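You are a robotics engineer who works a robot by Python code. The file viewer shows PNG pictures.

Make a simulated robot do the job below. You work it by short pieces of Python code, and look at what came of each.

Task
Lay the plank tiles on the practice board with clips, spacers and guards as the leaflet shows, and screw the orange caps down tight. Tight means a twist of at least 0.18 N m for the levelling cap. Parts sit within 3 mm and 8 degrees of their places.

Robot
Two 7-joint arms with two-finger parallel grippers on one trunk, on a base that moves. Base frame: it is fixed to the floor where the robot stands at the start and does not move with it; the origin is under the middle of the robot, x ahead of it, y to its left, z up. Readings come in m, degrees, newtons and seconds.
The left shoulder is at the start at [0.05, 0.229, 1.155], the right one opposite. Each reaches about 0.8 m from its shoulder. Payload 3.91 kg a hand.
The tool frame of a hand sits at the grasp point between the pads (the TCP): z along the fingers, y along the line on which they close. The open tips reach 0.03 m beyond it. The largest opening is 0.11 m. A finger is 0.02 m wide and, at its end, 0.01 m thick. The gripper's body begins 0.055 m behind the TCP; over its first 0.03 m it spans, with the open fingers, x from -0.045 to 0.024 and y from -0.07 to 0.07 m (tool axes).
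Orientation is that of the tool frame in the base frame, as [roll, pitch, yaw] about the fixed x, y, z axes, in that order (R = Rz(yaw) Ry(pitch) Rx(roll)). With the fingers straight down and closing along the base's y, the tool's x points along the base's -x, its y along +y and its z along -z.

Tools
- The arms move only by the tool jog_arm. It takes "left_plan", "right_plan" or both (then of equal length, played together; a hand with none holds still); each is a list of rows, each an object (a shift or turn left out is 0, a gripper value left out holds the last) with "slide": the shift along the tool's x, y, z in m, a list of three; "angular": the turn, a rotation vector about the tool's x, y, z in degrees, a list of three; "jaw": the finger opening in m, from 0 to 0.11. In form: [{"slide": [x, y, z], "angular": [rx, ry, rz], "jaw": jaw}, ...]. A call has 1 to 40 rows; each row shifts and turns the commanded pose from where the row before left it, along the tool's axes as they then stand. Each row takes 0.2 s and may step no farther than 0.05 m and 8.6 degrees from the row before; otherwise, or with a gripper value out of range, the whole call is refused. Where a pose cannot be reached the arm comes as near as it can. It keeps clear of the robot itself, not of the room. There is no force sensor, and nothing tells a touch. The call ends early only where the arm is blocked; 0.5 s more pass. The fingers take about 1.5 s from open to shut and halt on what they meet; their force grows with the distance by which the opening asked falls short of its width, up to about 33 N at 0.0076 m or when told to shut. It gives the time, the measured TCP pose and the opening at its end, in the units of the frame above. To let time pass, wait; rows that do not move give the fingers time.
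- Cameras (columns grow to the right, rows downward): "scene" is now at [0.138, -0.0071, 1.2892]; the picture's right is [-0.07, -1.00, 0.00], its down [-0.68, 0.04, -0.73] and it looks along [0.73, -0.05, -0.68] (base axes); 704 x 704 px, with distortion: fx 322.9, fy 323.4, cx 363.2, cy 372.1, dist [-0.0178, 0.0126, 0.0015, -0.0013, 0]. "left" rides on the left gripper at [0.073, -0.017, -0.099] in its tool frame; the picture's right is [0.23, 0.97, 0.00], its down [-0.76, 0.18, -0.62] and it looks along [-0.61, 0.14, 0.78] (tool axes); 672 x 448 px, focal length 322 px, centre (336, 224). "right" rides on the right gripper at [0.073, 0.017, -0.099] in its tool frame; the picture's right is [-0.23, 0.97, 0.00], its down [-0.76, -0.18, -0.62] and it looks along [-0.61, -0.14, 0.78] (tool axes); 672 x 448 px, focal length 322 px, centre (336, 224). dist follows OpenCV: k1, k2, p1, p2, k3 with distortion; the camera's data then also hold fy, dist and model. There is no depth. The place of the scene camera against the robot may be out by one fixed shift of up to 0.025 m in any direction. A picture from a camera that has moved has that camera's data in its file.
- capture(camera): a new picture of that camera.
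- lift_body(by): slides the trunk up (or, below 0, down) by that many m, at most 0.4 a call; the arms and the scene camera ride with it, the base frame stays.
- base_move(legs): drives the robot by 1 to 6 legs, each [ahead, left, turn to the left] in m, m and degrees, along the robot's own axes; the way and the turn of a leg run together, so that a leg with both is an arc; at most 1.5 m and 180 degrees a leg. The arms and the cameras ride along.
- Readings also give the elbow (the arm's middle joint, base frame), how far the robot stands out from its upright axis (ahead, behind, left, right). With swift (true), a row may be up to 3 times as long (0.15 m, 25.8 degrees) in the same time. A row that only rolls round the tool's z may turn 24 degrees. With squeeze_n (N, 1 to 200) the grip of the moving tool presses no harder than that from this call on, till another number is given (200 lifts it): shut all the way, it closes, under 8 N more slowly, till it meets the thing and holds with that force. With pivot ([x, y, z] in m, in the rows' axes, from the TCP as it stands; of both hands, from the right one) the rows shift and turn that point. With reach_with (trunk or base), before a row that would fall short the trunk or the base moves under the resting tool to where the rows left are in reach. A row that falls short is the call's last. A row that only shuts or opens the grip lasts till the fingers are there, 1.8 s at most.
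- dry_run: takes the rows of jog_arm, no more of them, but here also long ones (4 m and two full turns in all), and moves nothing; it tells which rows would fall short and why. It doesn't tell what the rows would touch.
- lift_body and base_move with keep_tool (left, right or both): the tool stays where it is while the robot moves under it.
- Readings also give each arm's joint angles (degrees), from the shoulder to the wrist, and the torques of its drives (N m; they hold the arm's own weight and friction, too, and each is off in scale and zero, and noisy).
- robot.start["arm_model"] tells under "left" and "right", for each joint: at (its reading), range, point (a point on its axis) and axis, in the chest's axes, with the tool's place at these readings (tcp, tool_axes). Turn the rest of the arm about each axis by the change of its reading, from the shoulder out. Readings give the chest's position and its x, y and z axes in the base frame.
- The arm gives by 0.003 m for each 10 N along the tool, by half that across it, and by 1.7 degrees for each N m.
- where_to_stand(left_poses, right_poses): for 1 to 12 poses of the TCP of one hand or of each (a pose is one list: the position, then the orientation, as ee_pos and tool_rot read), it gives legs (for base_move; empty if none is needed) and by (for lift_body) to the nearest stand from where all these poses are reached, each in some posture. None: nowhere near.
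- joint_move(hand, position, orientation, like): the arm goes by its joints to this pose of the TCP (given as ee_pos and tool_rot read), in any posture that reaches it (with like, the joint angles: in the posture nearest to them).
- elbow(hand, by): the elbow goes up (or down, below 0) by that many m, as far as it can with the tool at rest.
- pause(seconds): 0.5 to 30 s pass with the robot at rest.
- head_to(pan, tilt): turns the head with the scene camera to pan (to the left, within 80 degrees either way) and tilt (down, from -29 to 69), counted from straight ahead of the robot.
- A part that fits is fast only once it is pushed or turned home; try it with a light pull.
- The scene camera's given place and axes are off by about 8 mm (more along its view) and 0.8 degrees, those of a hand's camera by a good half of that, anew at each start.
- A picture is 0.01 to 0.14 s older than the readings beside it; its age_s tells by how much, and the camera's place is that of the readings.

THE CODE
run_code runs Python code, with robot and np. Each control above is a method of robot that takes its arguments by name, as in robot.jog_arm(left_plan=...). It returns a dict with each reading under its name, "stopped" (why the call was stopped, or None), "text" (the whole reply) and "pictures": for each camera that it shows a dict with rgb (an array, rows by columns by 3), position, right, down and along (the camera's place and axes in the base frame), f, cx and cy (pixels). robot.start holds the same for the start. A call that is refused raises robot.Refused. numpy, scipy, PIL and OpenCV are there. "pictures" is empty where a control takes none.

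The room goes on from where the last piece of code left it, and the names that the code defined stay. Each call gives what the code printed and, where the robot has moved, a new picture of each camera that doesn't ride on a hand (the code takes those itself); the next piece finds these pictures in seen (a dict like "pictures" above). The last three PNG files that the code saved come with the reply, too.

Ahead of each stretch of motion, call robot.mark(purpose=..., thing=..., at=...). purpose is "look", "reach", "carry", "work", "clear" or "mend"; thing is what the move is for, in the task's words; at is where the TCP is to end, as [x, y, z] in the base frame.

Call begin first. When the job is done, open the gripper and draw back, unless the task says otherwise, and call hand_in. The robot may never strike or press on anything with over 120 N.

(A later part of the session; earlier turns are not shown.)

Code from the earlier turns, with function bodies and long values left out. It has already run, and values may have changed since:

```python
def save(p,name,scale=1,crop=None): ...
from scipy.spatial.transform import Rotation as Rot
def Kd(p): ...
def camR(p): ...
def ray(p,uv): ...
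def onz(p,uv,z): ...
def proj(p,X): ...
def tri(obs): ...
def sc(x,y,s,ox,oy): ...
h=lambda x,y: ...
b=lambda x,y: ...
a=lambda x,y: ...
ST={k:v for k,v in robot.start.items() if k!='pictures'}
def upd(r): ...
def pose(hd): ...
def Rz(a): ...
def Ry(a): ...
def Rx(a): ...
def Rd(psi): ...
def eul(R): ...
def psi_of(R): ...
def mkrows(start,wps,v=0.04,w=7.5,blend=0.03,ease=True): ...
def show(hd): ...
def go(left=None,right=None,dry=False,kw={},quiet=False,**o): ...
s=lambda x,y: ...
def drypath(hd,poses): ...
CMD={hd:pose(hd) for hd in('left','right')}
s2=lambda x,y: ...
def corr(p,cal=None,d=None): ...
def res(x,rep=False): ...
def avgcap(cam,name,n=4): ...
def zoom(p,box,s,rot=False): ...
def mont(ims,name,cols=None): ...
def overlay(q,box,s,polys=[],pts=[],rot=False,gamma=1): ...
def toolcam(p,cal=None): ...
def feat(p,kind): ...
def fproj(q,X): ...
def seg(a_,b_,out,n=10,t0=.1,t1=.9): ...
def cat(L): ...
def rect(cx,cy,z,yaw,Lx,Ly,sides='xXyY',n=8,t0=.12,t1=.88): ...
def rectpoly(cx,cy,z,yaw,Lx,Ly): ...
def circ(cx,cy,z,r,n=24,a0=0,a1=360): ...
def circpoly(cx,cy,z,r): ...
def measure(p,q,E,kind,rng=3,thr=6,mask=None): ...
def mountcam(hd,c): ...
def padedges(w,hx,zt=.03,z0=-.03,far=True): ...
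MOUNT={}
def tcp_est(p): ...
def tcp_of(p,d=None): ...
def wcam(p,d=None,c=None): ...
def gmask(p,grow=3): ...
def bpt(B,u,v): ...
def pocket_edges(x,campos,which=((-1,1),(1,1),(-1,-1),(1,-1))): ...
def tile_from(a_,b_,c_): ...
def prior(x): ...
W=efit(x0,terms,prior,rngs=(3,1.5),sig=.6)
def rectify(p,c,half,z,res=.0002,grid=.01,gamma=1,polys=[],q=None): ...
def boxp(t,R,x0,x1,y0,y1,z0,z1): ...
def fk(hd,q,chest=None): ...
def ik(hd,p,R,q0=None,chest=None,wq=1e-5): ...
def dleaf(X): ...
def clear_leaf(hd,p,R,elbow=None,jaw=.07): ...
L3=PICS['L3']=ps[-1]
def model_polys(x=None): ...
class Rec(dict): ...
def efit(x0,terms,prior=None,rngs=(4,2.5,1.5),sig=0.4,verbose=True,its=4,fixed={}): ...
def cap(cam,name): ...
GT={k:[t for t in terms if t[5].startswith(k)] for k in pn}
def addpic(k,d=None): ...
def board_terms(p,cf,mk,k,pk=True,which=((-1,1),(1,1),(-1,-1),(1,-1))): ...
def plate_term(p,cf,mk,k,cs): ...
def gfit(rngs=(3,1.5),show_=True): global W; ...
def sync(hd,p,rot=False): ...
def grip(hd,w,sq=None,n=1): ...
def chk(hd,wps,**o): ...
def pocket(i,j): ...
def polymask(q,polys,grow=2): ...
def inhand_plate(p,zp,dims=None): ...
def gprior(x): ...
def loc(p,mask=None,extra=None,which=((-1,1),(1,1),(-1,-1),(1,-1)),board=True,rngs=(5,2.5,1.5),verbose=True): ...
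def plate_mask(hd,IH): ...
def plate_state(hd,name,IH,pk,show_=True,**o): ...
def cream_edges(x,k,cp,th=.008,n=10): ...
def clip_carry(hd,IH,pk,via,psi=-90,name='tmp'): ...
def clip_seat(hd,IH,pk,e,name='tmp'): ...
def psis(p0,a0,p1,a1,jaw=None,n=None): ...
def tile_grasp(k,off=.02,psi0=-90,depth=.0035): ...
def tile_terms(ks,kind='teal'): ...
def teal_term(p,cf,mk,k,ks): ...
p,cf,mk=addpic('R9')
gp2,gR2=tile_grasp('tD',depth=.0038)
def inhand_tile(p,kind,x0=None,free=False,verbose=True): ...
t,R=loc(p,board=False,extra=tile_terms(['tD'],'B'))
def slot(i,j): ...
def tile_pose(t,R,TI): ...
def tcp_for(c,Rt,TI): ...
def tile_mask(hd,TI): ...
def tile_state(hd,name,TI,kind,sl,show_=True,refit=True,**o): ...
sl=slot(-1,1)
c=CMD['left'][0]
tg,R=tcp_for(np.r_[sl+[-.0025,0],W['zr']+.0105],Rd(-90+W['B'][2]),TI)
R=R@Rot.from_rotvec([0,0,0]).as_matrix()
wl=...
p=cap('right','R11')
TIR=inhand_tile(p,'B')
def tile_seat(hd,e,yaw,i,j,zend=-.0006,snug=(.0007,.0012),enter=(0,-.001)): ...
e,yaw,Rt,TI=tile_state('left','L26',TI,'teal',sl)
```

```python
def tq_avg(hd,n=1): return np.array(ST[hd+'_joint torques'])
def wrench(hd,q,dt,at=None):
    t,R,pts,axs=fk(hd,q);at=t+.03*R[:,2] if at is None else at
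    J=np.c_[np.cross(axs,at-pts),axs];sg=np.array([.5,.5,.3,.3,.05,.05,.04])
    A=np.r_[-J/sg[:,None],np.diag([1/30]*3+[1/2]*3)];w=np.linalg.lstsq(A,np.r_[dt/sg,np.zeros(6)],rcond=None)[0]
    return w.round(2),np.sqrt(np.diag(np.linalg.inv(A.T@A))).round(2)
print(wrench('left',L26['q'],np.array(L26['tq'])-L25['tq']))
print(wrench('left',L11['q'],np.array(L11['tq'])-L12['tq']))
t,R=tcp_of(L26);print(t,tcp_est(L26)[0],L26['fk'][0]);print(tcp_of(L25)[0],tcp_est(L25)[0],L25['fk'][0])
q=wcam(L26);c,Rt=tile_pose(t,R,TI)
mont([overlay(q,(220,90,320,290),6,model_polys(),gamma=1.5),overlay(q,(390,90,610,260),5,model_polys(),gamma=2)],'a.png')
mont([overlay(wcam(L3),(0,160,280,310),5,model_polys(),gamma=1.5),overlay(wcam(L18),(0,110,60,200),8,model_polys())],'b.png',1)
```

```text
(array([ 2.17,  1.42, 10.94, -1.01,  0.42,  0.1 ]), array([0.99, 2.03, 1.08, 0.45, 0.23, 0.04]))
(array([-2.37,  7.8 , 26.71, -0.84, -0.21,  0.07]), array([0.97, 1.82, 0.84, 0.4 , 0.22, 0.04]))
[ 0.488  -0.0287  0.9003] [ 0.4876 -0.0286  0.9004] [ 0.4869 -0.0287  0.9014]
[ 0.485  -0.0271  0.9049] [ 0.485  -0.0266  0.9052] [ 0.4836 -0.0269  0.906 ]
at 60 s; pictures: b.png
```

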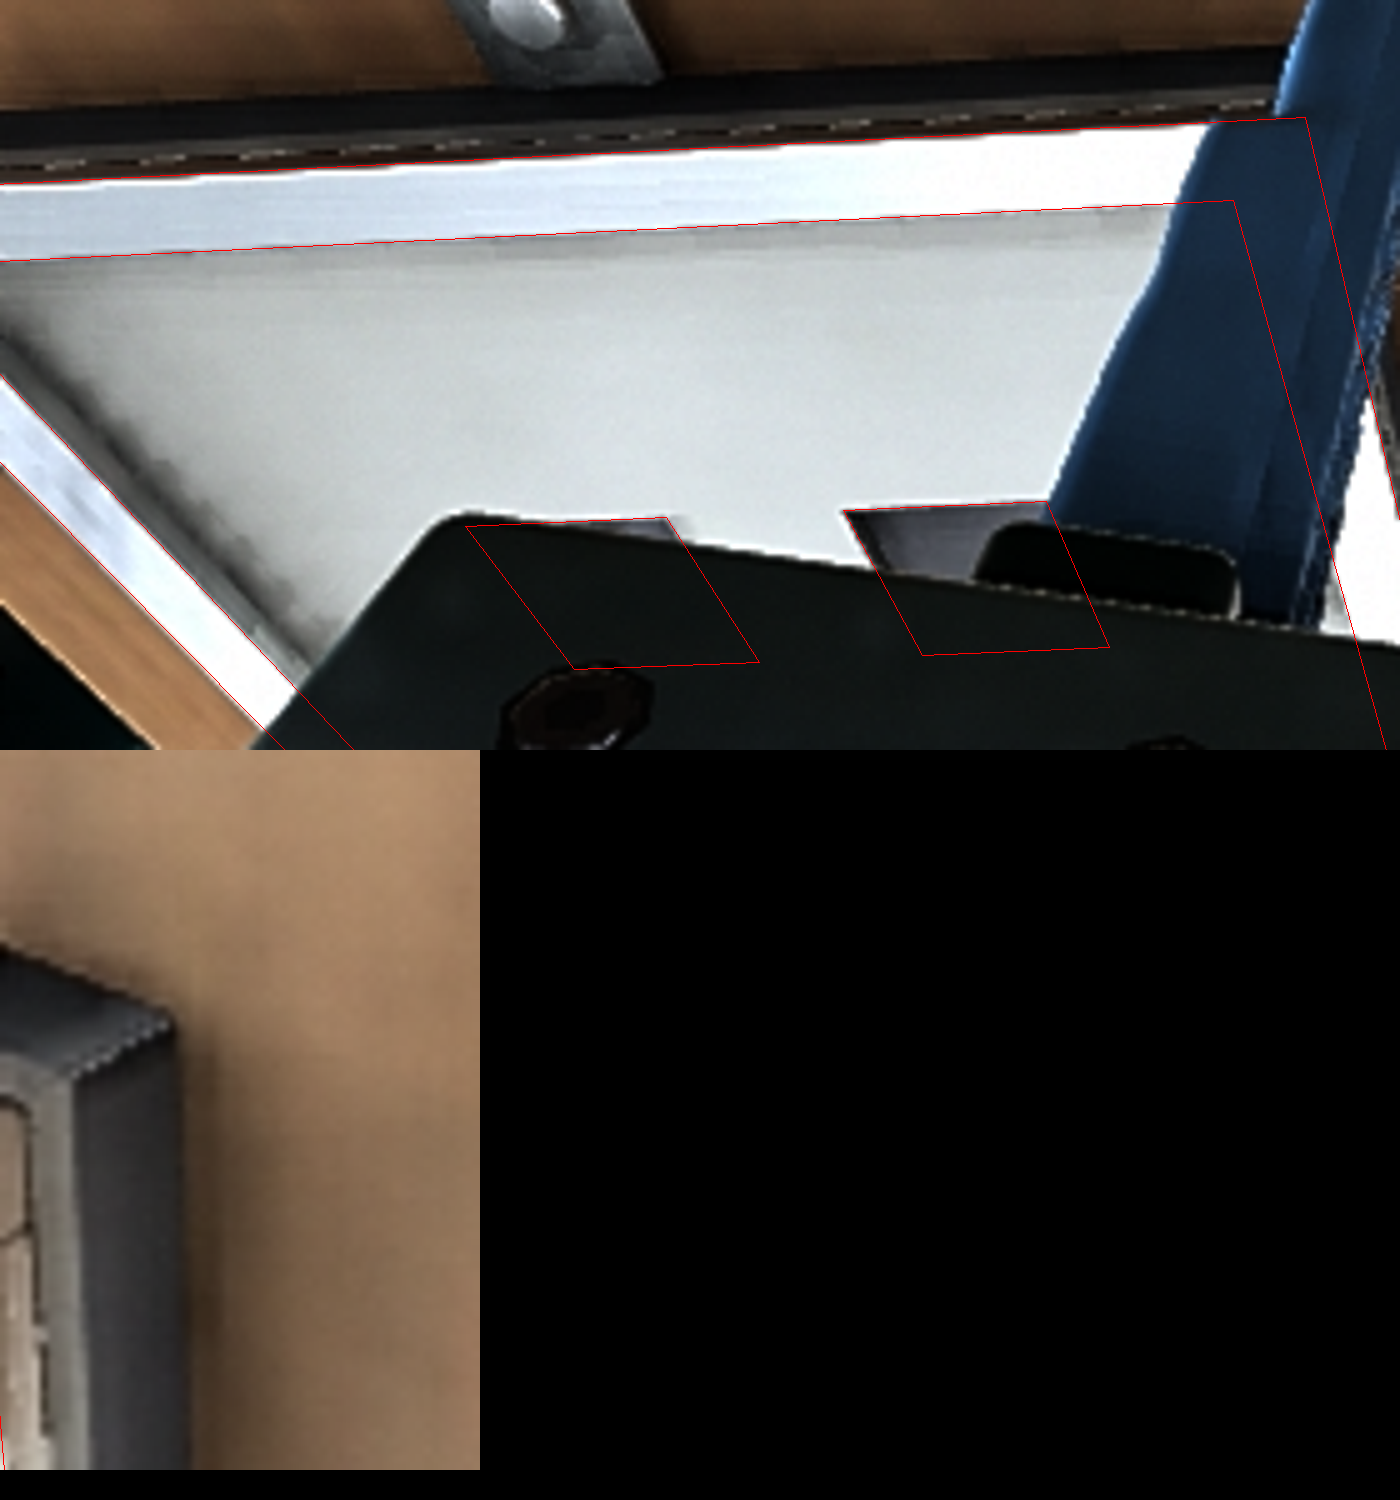

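View /workdir/runs/start0/a.png

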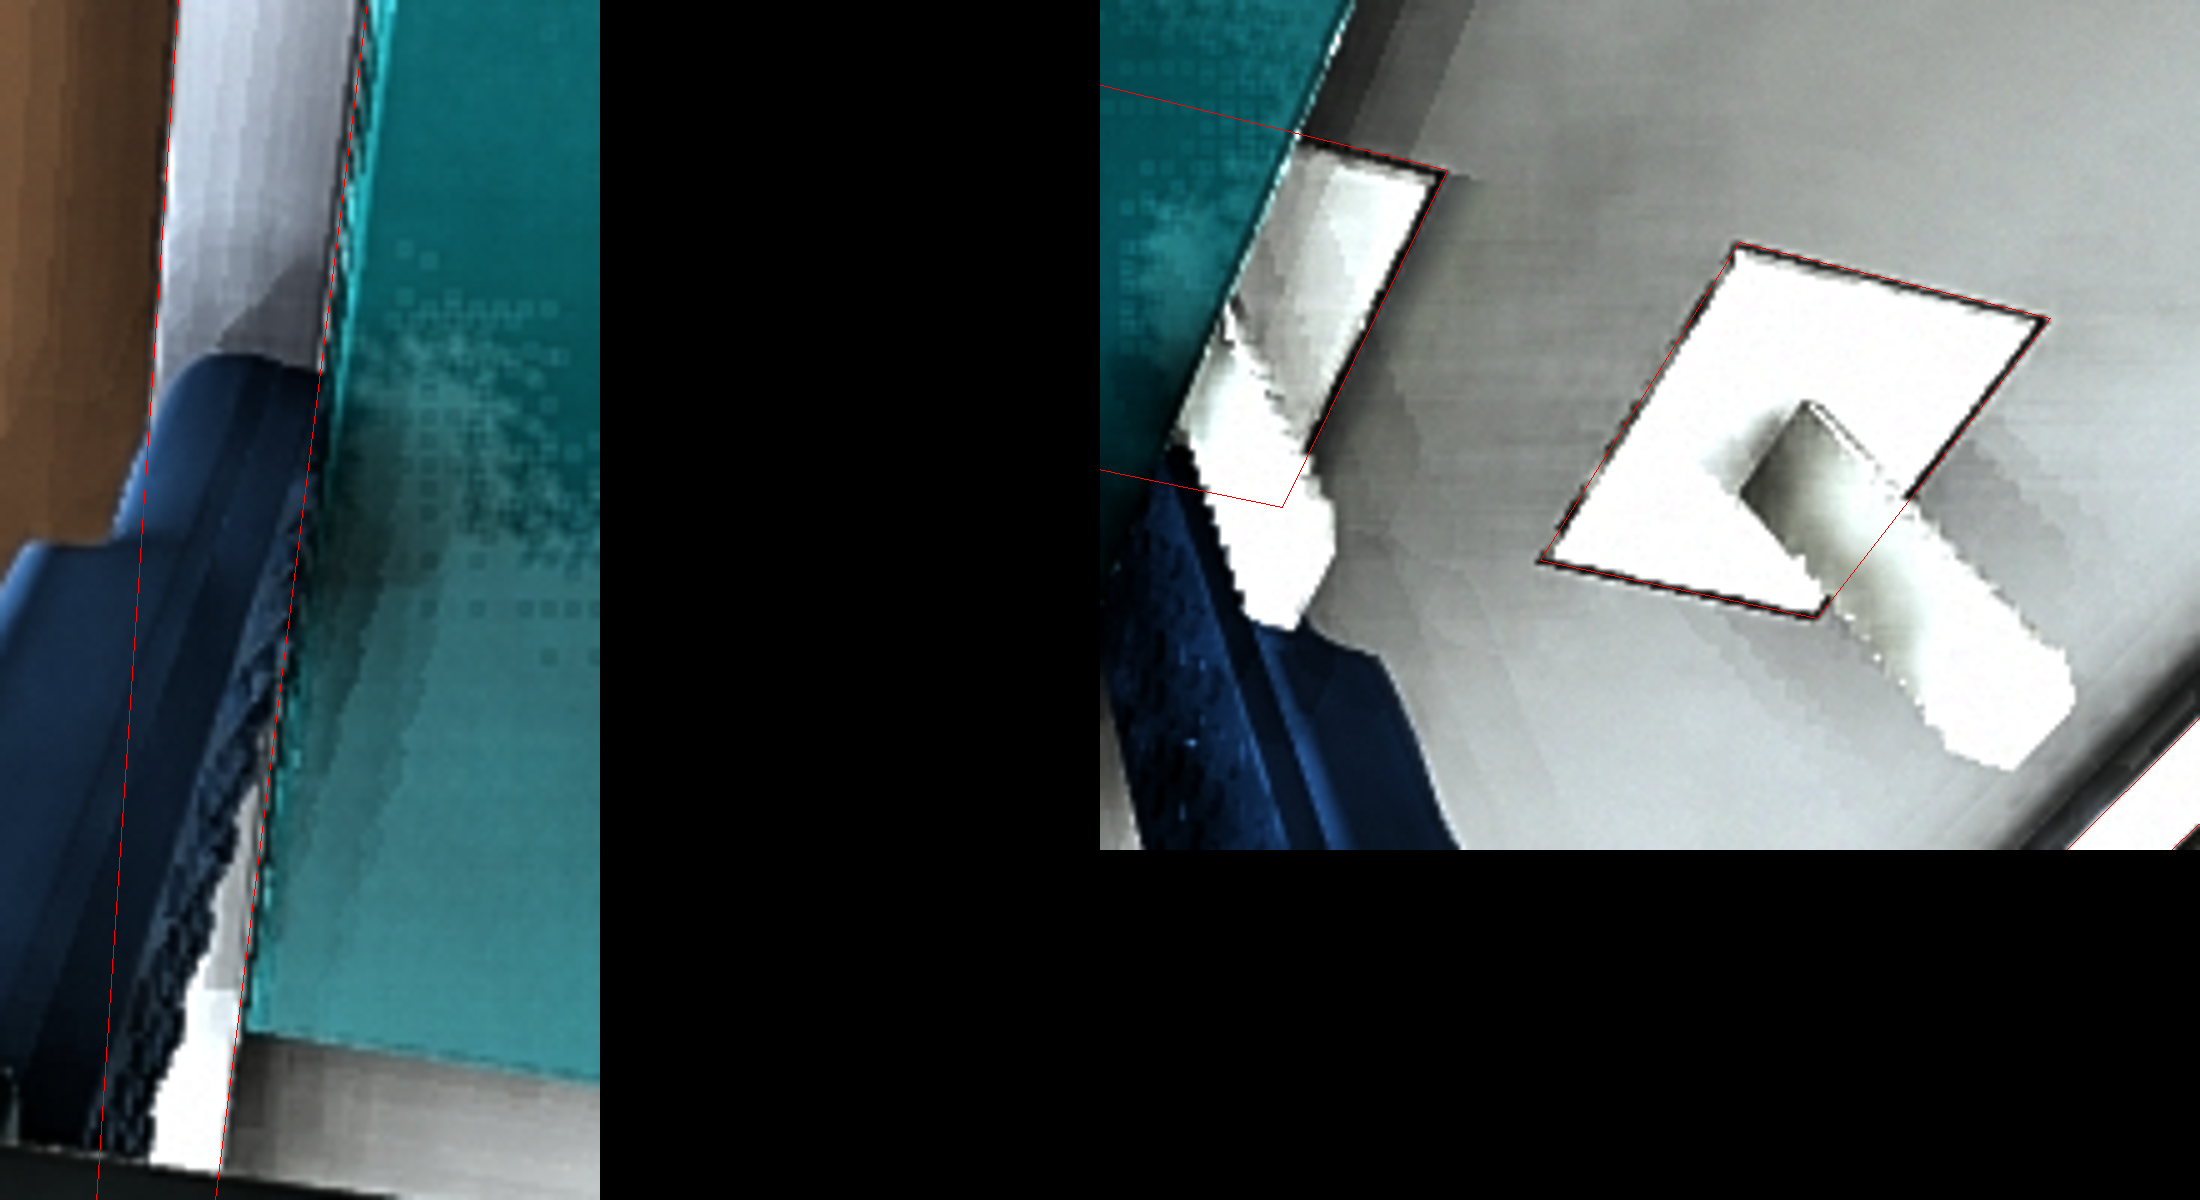

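```python
c=CMD['left'][0]
go(left=[(c+[0,0,.0028],None,None,.003)],quiet=True)
e,yaw,Rt,TI=tile_state('left','L27',TI,'teal',sl,False)
if abs(e[1])<1.5e-3 and e[2]<.0035:
    robot.mark(purpose='clear',thing='plank tile',at=[c[0],c[1],.96])
    grip('left',.068)
    p=cap('left','L28');T2=inhand_tile(p,'teal',TI+[0,0,.002,0,0,0],free=True);t,R=loc(p,tile_mask('left',T2));c_,Rt=tile_pose(t,R,T2);print((c_-np.r_[sl,W['zb']+.008])*1e3,psi_of(Rt),Rt[:2,2])
    overlay(wcam(p),(0,0,672,330),2,model_polys()[:2]).save('a.png')
```

```text
fit 0:66/0.12
tile in hand [18.637   0.2457 26.9757] [ 0.0352 -0.0775  0.2807]
fit out:7/0.26 in:6/0.62 pk:25/0.43
d [-0.1718  0.7738  0.14   -0.1714 -1.423  -0.0312] sd [0.0859 0.1273 0.1645 1.34   1.1035 1.1239]
L27 tile - slot mm [-0.94  0.08  1.85] yaw -0.05 normal [-0.0007 -0.0014] true-cmd [-0.71  0.7  -0.71] tq [8.56, 0.92, 5.43, 2.87, -0.03, -0.11, -0.22] jaw 0.0572
left jaw 0.0683 t 60.7
fit 0:83/0.12
tile in hand [17.0732  0.3344 29.5216] [0.1564 0.3601 0.1861]
fit out:8/0.22 in:6/0.44 pk:23/0.46
d [ 0.271   0.6836 -0.1815  0.0548 -0.7654 -0.1532] sd [0.0847 0.1156 0.1672 1.3179 1.1284 0.9951]
[-0.8748 -0.262  -0.4242] -90.04494439061244 [-0.0035  0.0046]
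at 61 s; pictures: scene, a.png
```

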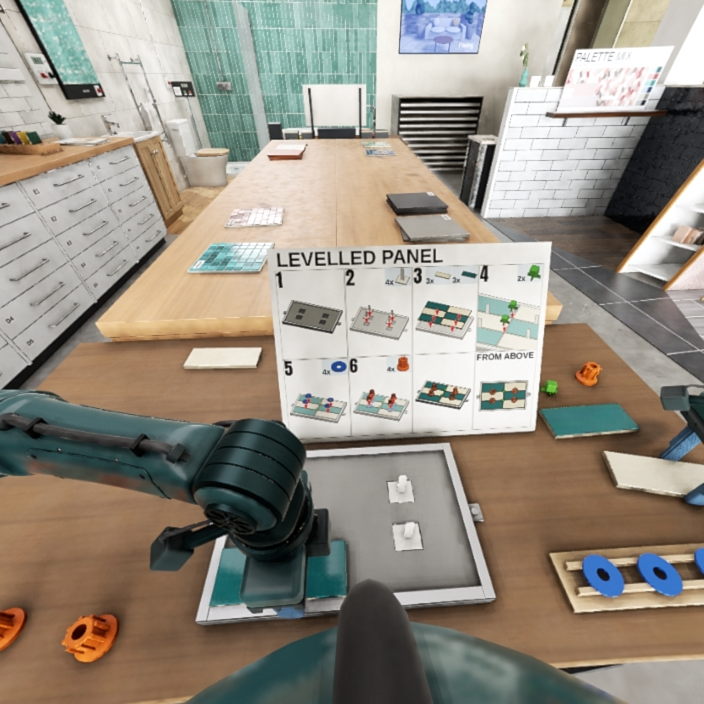

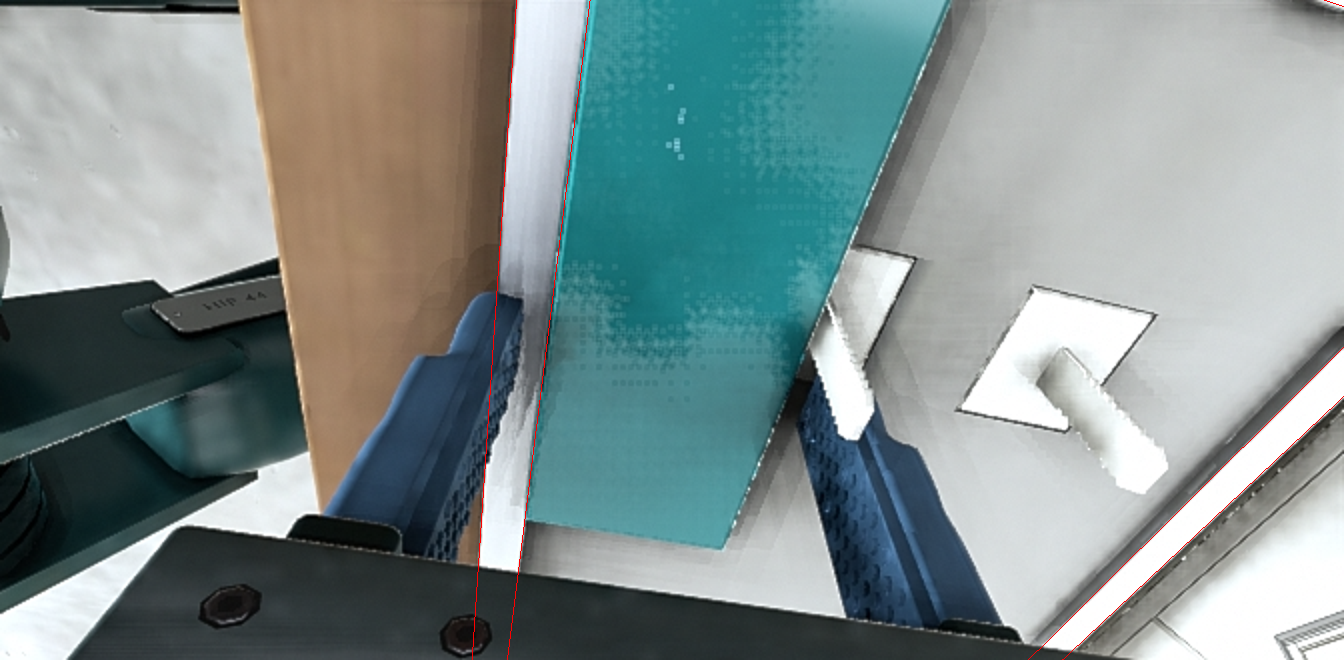

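```python
c=CMD['left'][0];gp,gR=tile_grasp('tF',depth=.003)
wl=[([c[0],c[1]-.002,.965],None,None,.025),([.58,.13,.972],Rd(-98),.08),(gp+[0,0,.035],gR,None,.03)]
sl=slot(-1,-1);c=CMD['right'][0];tg,R=tcp_for(np.r_[sl+[-.003,-.0003],W['zr']+.0108],Rd(-90+W['B'][2]),TIR)
wr=[([c[0],c[1],.94],None,None,.02),([.53,-.40,.962],Rd(-97),None,.03),([tg[0],tg[1],.96],R,None,.035),(tg,None,None,.018)]
assert chk('left',wl)>.012 and chk('right',wr)>.012
robot.mark(purpose='carry',thing='plank tile',at=np.r_[sl+[0,-.02],.9].tolist())
go(left=wl,right=wr,blend=.015)
e,yaw,Rt,TIR2=tile_state('right','R12',TIR,'B',sl,which=((-1,-1),(1,-1)))
p=cap('left','L29');t,R=loc(p,board=False,extra=tile_terms(['tF']));overlay(wcam(p),(0,0,672,330),2,[rectpoly(*W[k][:2],W['zt'],W[k][2],*W['tdim']) for k in('tF',)]).save('b.png')
```

```text
left 14 rows; leaflet clearance 0.124, ik err 0.0000 q end [ 78.  61. -84. 100.  83. -86. -68.]
right 20 rows; leaflet clearance 0.118, ik err 0.0000 q end [  81.   32.  -98.  137. -105.   87.   16.]
left p [0.6893 0.2225 0.9191] psi -106.1 tiltvec [-0.  0.] err mm [-0.3  0.9  0.9] rot err [ 0.  0. -0.] jaw 0.0803 
   q [76.7, 61.5, -80.8, 100.2, 83.3, -88.6, -67.9] tq [9.96, 2.25, 6.33, 1.3, -0.17, 0.17, -0.14] elbow [0.4419, 0.3924, 1.1186]
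right p [ 0.4829 -0.1832  0.906 ] psi -89.6 tiltvec [-0.003 -0.004] err mm [-2.1 -0.9  0.2] rot err [-0.1  0.2  0.1] jaw 0.0573 
   q [82.2, 31.6, -97.2, 138.2, -102.7, 87.7, 17.1] tq [14.37, 0.8, 5.8, 1.97, -0.04, -0.01, -0.05] elbow [0.554, -0.4723, 1.1122]
t 65.2 chest [0.231, -0.1001, 1.1536]
fit 0:35/0.22
tile in hand [20.0463 -0.0484 26.9284] [-0.0479  0.0994  0.4182]
fit out:7/0.12 in:8/0.16 pk:22/0.38
d [ 0.3762 -0.5336  0.2725 -0.7461 -1.8661  0.0845] sd [0.0894 0.1072 0.1346 1.1938 1.1501 0.9622]
R12 tile - slot mm [-4.85 -0.5   7.31] yaw 0.04 normal [ 0.0007 -0.0027] true-cmd [-1.82 -0.15  0.16] tq [14.37, 0.8, 5.8, 1.97, -0.04, -0.01, -0.05] jaw 0.0573
fit tF:64/0.15
d [ 0.6024 -0.3379  0.1628 -0.0851 -0.1929  2.1763] sd [0.1165 0.2331 0.1908 1.4206 1.4394 0.8362]
at 65 s; pictures: scene, a.png, b.png
```

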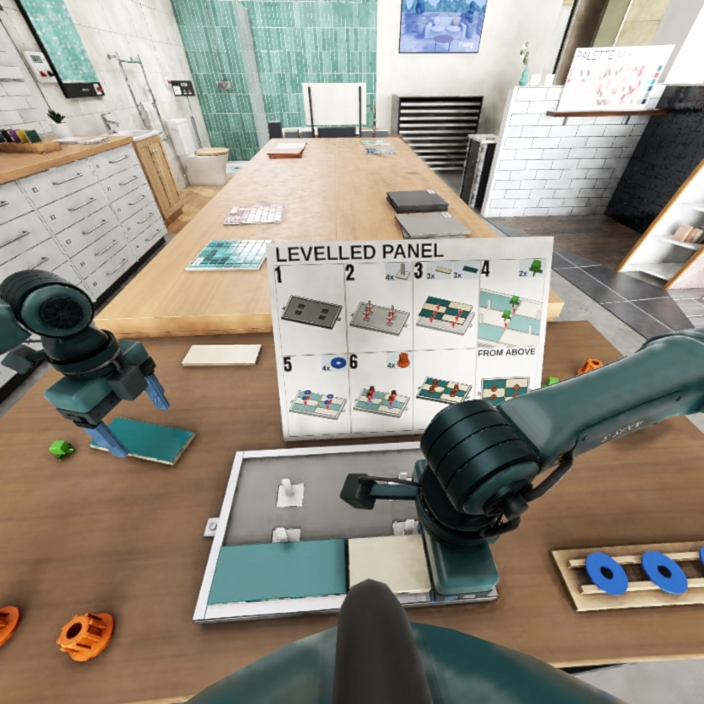

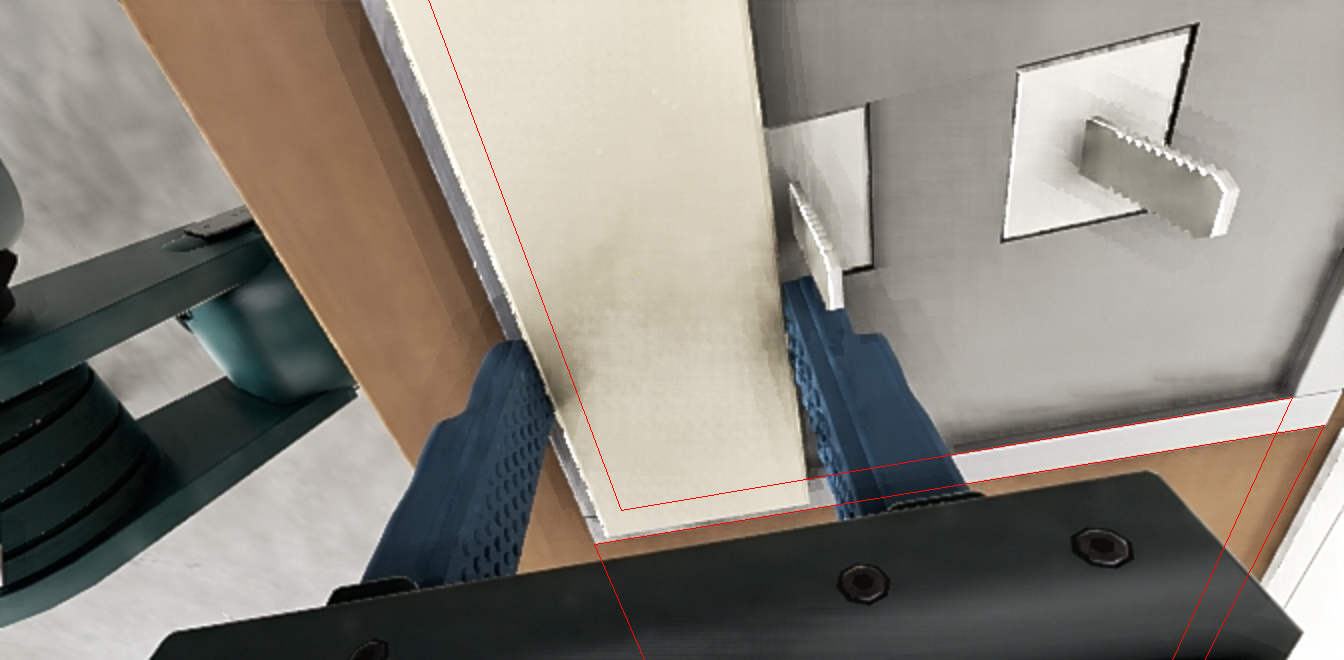

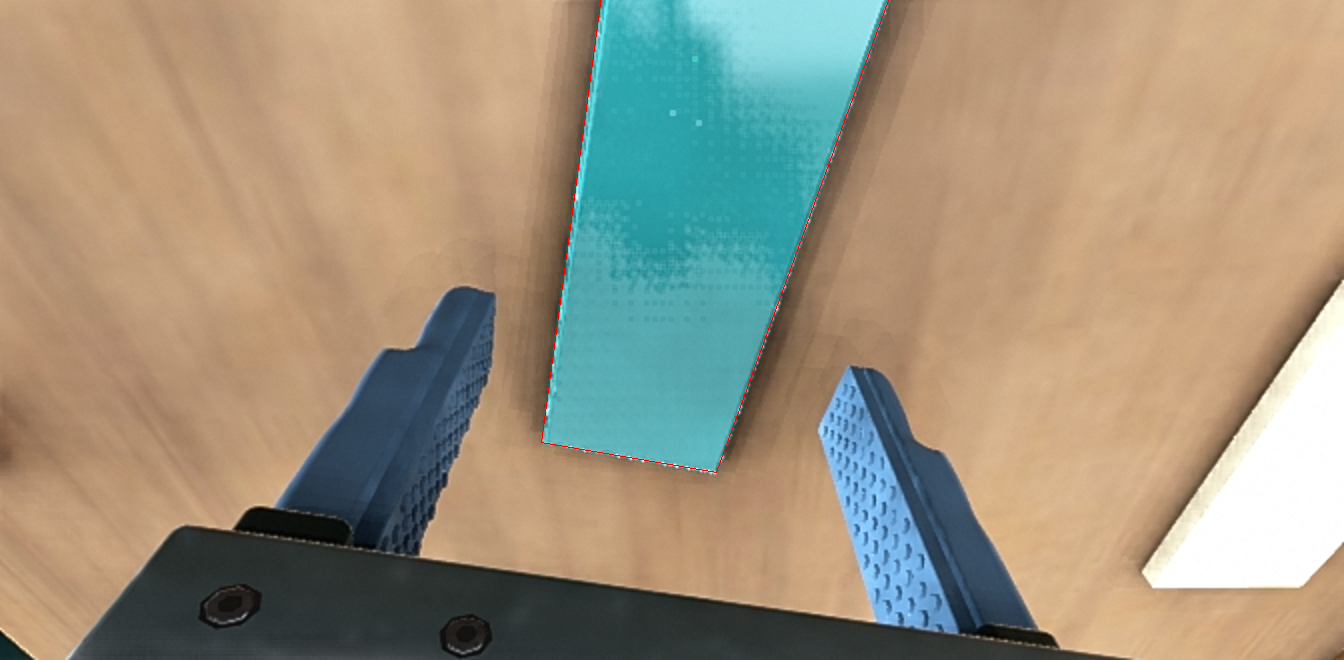

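```python
def seat_wps(hd,e,yaw,i,j,zend=.0022,snug=(.0012,.0014),enter=(0,-.0008)):
    c,R=CMD[hd];b_=c-e;R=Rz(-yaw)@R
    en=np.array([i*enter[0],j*enter[1],0]);sn=np.array([i*snug[0],j*snug[1],0])
    return [(b_+en+[0,0,min(e[2],.0065)],R,None,.0025),(b_+en+[0,0,zend+.0006],R,None,.002),(b_+sn+[0,0,zend],R,None,.0015)]
sync('left',L29);gp,gR=tile_grasp('tF',depth=.003)
go(right=seat_wps('right',e,yaw,-1,-1),left=[(gp,gR,.072,.009)],blend=0,quiet=True)
e,yaw,Rt,_=tile_state('right','R13',TIR2,'B',sl,which=((-1,-1),(1,-1)))
p=cap('left','L30');TI=inhand_tile(p,'teal',np.array([.02,0,.027,0,0,0]))
```

```text
sync left [0.22 1.18 0.59] [-0.01 -0.03  0.16]
fit 0:34/0.21
tile in hand [20.0454 -0.0329 26.9066] [-0.0462  0.0303  0.4256]
fit out:5/0.28 in:9/0.11 pk:22/1.13
d [ 0.466   0.5597  0.1601 -0.4109 -0.0876  0.184 ] sd [0.096  0.1146 0.1285 1.1891 1.1623 1.0067]
R13 tile - slot mm [ 0.07 -0.93  3.06] yaw 0.06 normal [ 0.0004 -0.0033] true-cmd [-0.55  0.3   0.99] tq [13.05, 1.17, 4.68, 2.36, 0.2, 0.23, 0.03] jaw 0.0573
fit 0:81/0.14
tile in hand [19.992  -0.0102 26.7239] [-0.0098 -0.0931  0.2329]
at 67 s; pictures: scene, a.png
```

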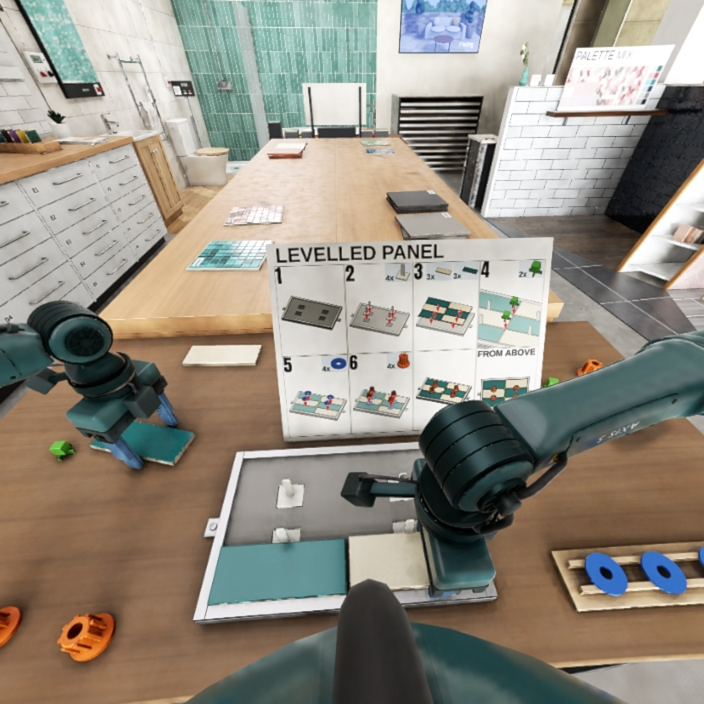

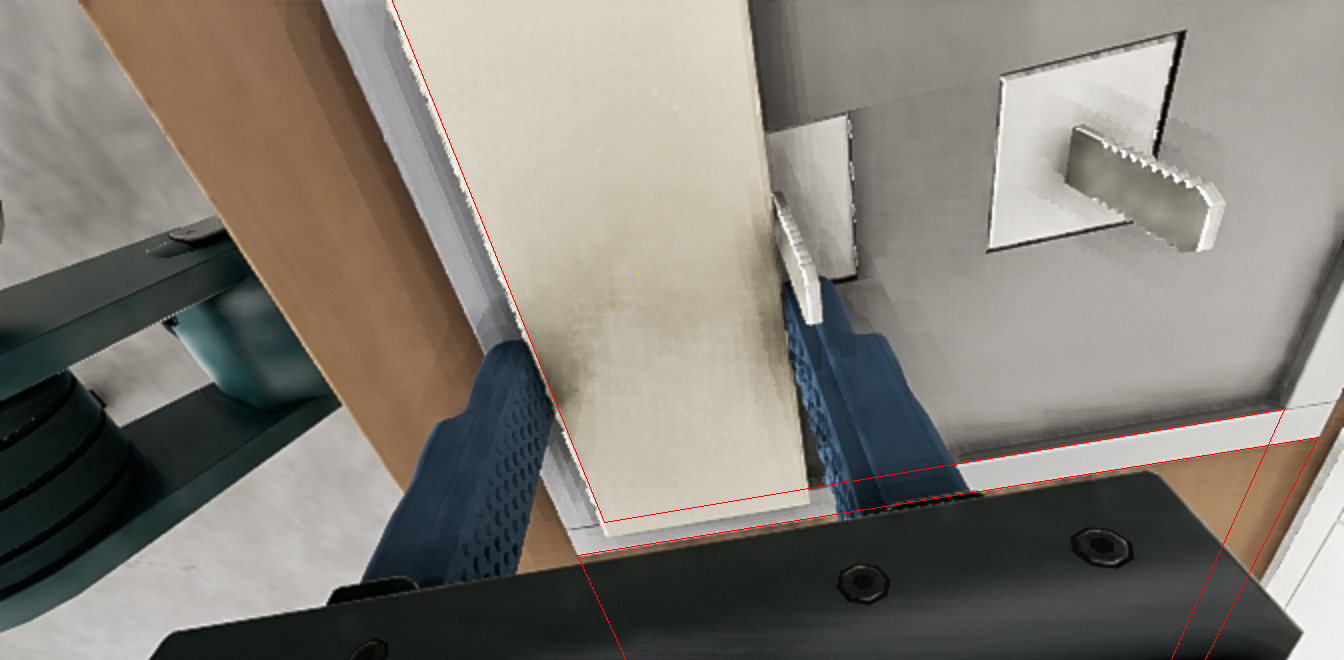

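```python
print(wrench('right',R13['q'],np.array(R13['tq'])-R12['tq']))
for p in(R12,R13): print(tcp_of(p)[0],tcp_est(p)[0],p['fk'][0],p['cmd'][0])
q=wcam(R13)
mont([overlay(q,(255,190,345,290),8,model_polys(),gamma=1.5),overlay(q,(370,40,460,170),6,model_polys(),gamma=1.5)],'a.png')
overlay(q,(480,0,672,240),4,model_polys()).save('b.png')
cap('scene','S4');zoom(S4,(320,515,510,620),6).save('c.png')
```

```text
(array([ 2.14,  2.07,  3.21, -0.16,  0.31,  0.08]), array([1.  , 2.08, 1.13, 0.46, 0.23, 0.04]))
[ 0.4832 -0.1824  0.9059] [ 0.4828 -0.1819  0.9057] [ 0.4821 -0.1829  0.9064] [ 0.485  -0.1823  0.9058]
[ 0.4881 -0.1829  0.9016] [ 0.4876 -0.1834  0.9015] [ 0.488  -0.1828  0.9018] [ 0.4886 -0.1832  0.9006]
at 67 s; pictures: a.png, b.png, c.png
```

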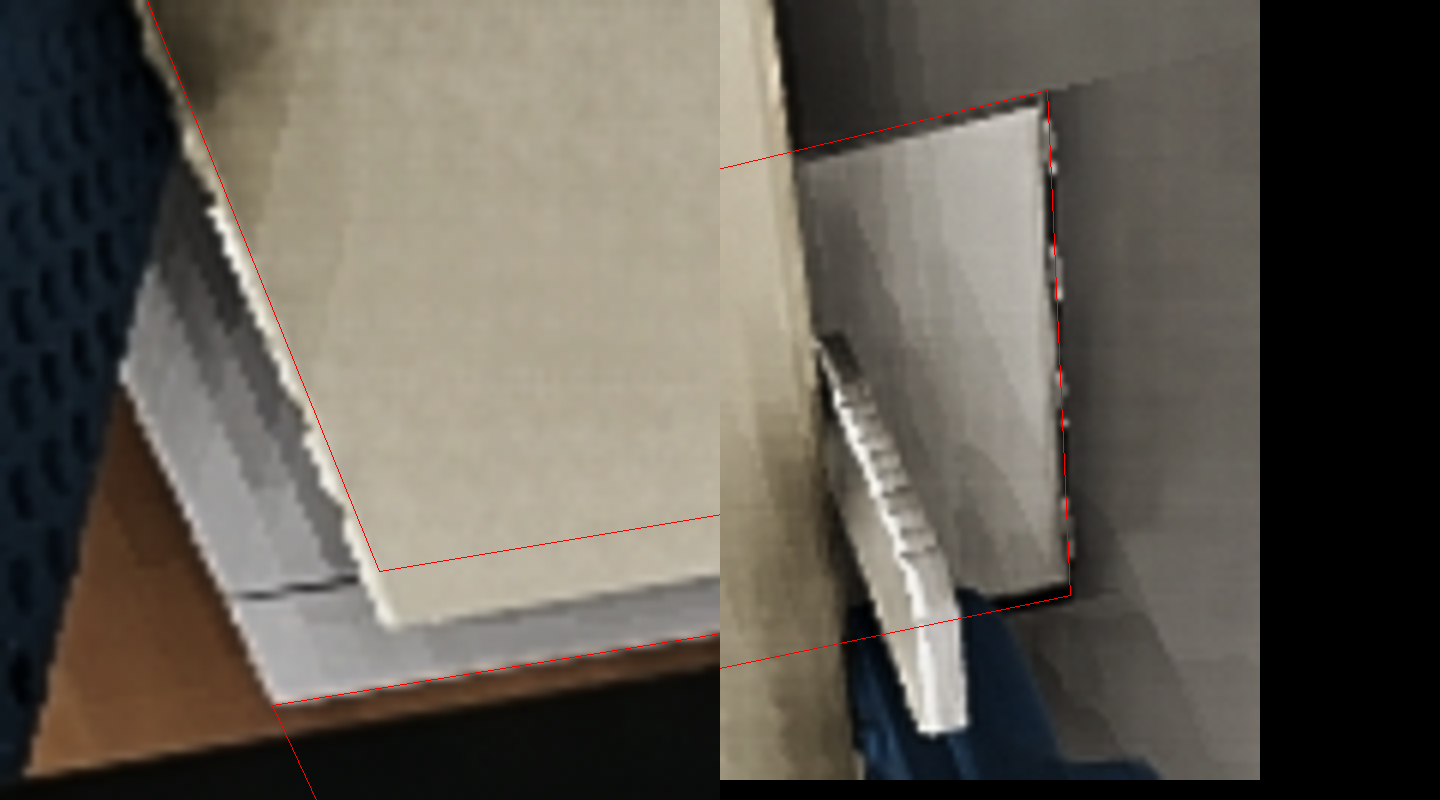

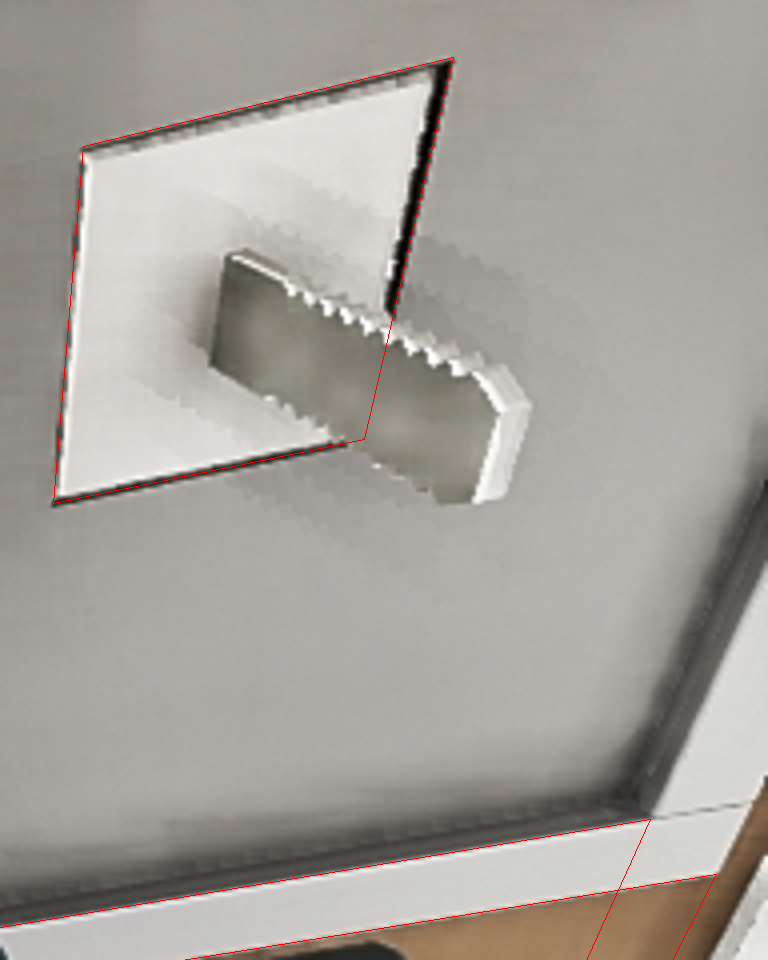

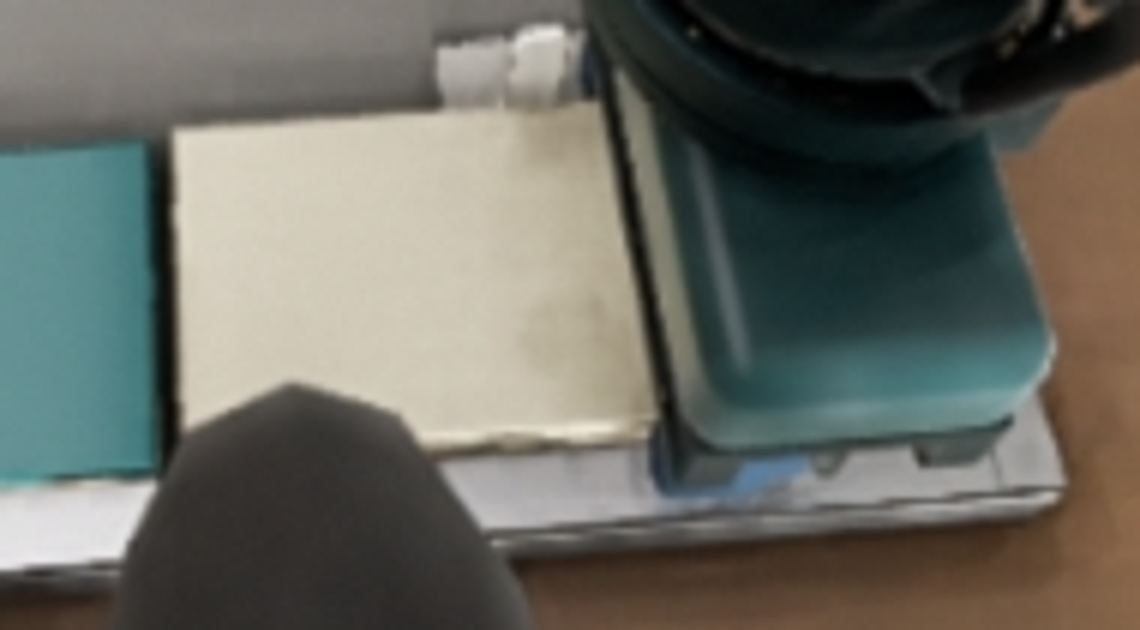

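```python
c=CMD['right'][0]
go(right=[(c+[0,0,.0012],None,None,.003)],left=[(CMD['left'][0],None,0.0)],quiet=True)
e,yaw,Rt,_=tile_state('right','R14',TIR2,'B',sl,which=((1,-1),))
print(wrench('right',R14['q'],np.array(R14['tq'])-R12['tq']))
p=cap('left','L31');TI=inhand_tile(p,'teal',TI);print(ST['left_gripper_width'])
```

```text
fit 0:35/0.22
tile in hand [20.0465 -0.0392 26.9471] [-0.0488  0.0341  0.4211]
fit out:5/0.23 in:9/0.14 pk:16/0.78
d [ 0.4694 -1.0129  0.0585 -1.1377 -0.5487 -0.6394] sd [0.1123 0.1284 0.1333 1.193  1.2503 1.0753]
R14 tile - slot mm [-0.12 -1.02  3.33] yaw 0.11 normal [-0.001   0.0015] true-cmd [-0.67  0.09  0.01] tq [14.25, 1.51, 5.14, 2.27, 0.31, 0.54, 0.01] jaw 0.0573
(array([ 0.88,  3.25, -0.43, -0.09,  0.01,  0.06]), array([1.  , 2.08, 1.13, 0.46, 0.23, 0.04]))
fit 0:67/0.11
tile in hand [20.1208  0.1511 26.4537] [ 0.0045 -0.2235  0.1608]
0.0574
at 68 s; pictures: scene, a.png
```

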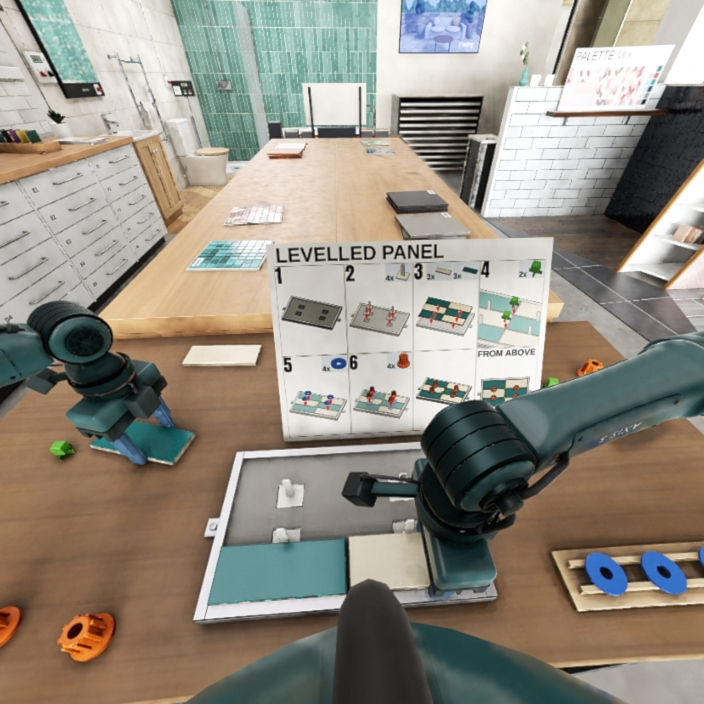

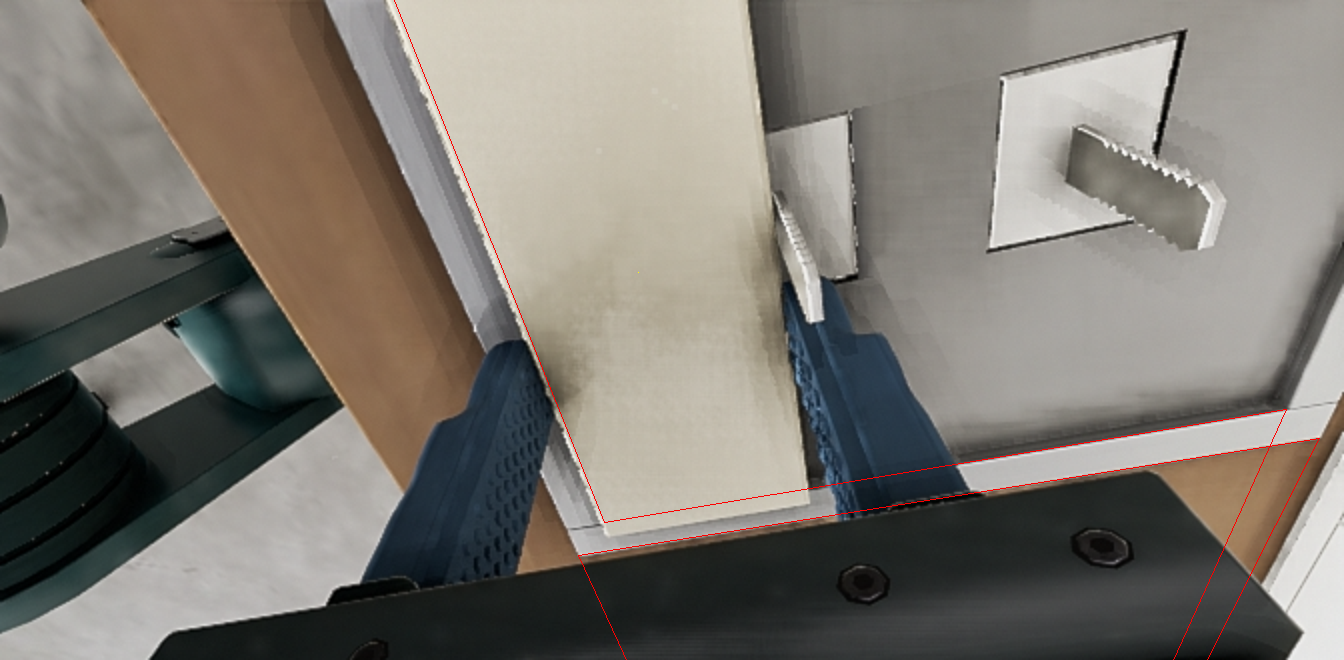

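```python
c=CMD['right'][0]
go(right=[(c+[-.0009,.0004,-.0002],None,None,.003)],quiet=True)
robot.mark(purpose='clear',thing='plank tile',at=[c[0],c[1],.96])
grip('right',.068)
def after_release(hd,name,TI,kind,sl,**o):
    p=cap(hd,name);T2=inhand_tile(p,kind,TI+[0,0,.0025,0,0,0],free=True,verbose=False);t,R=loc(p,tile_mask(hd,T2),verbose=False,**o);c_,Rt=tile_pose(t,R,T2)
    print('tile - slot mm',((c_-np.r_[sl,W['zb']+.008])*1e3).round(2),'yaw',round(psi_of(Rt)%180-90,2),'normal',Rt[:2,2])
    overlay(wcam(p),(0,0,672,330),2,model_polys()[:2]).save('a.png')
after_release('right','R15',TIR2,'B',sl,which=((1,-1),))
# the trunk linkage, seen from both hands
mont([overlay(wcam(L25),(0,0,200,330),3,gamma=.5),overlay(wcam(R12),(0,0,200,330),3,gamma=.5)],'b.png')
```

```text
right jaw 0.0684 t 68.7
tile - slot mm [-0.32 -0.2   0.64] yaw 0.19 normal [ 0.     -0.0059]
at 69 s; pictures: scene, a.png, b.png
```

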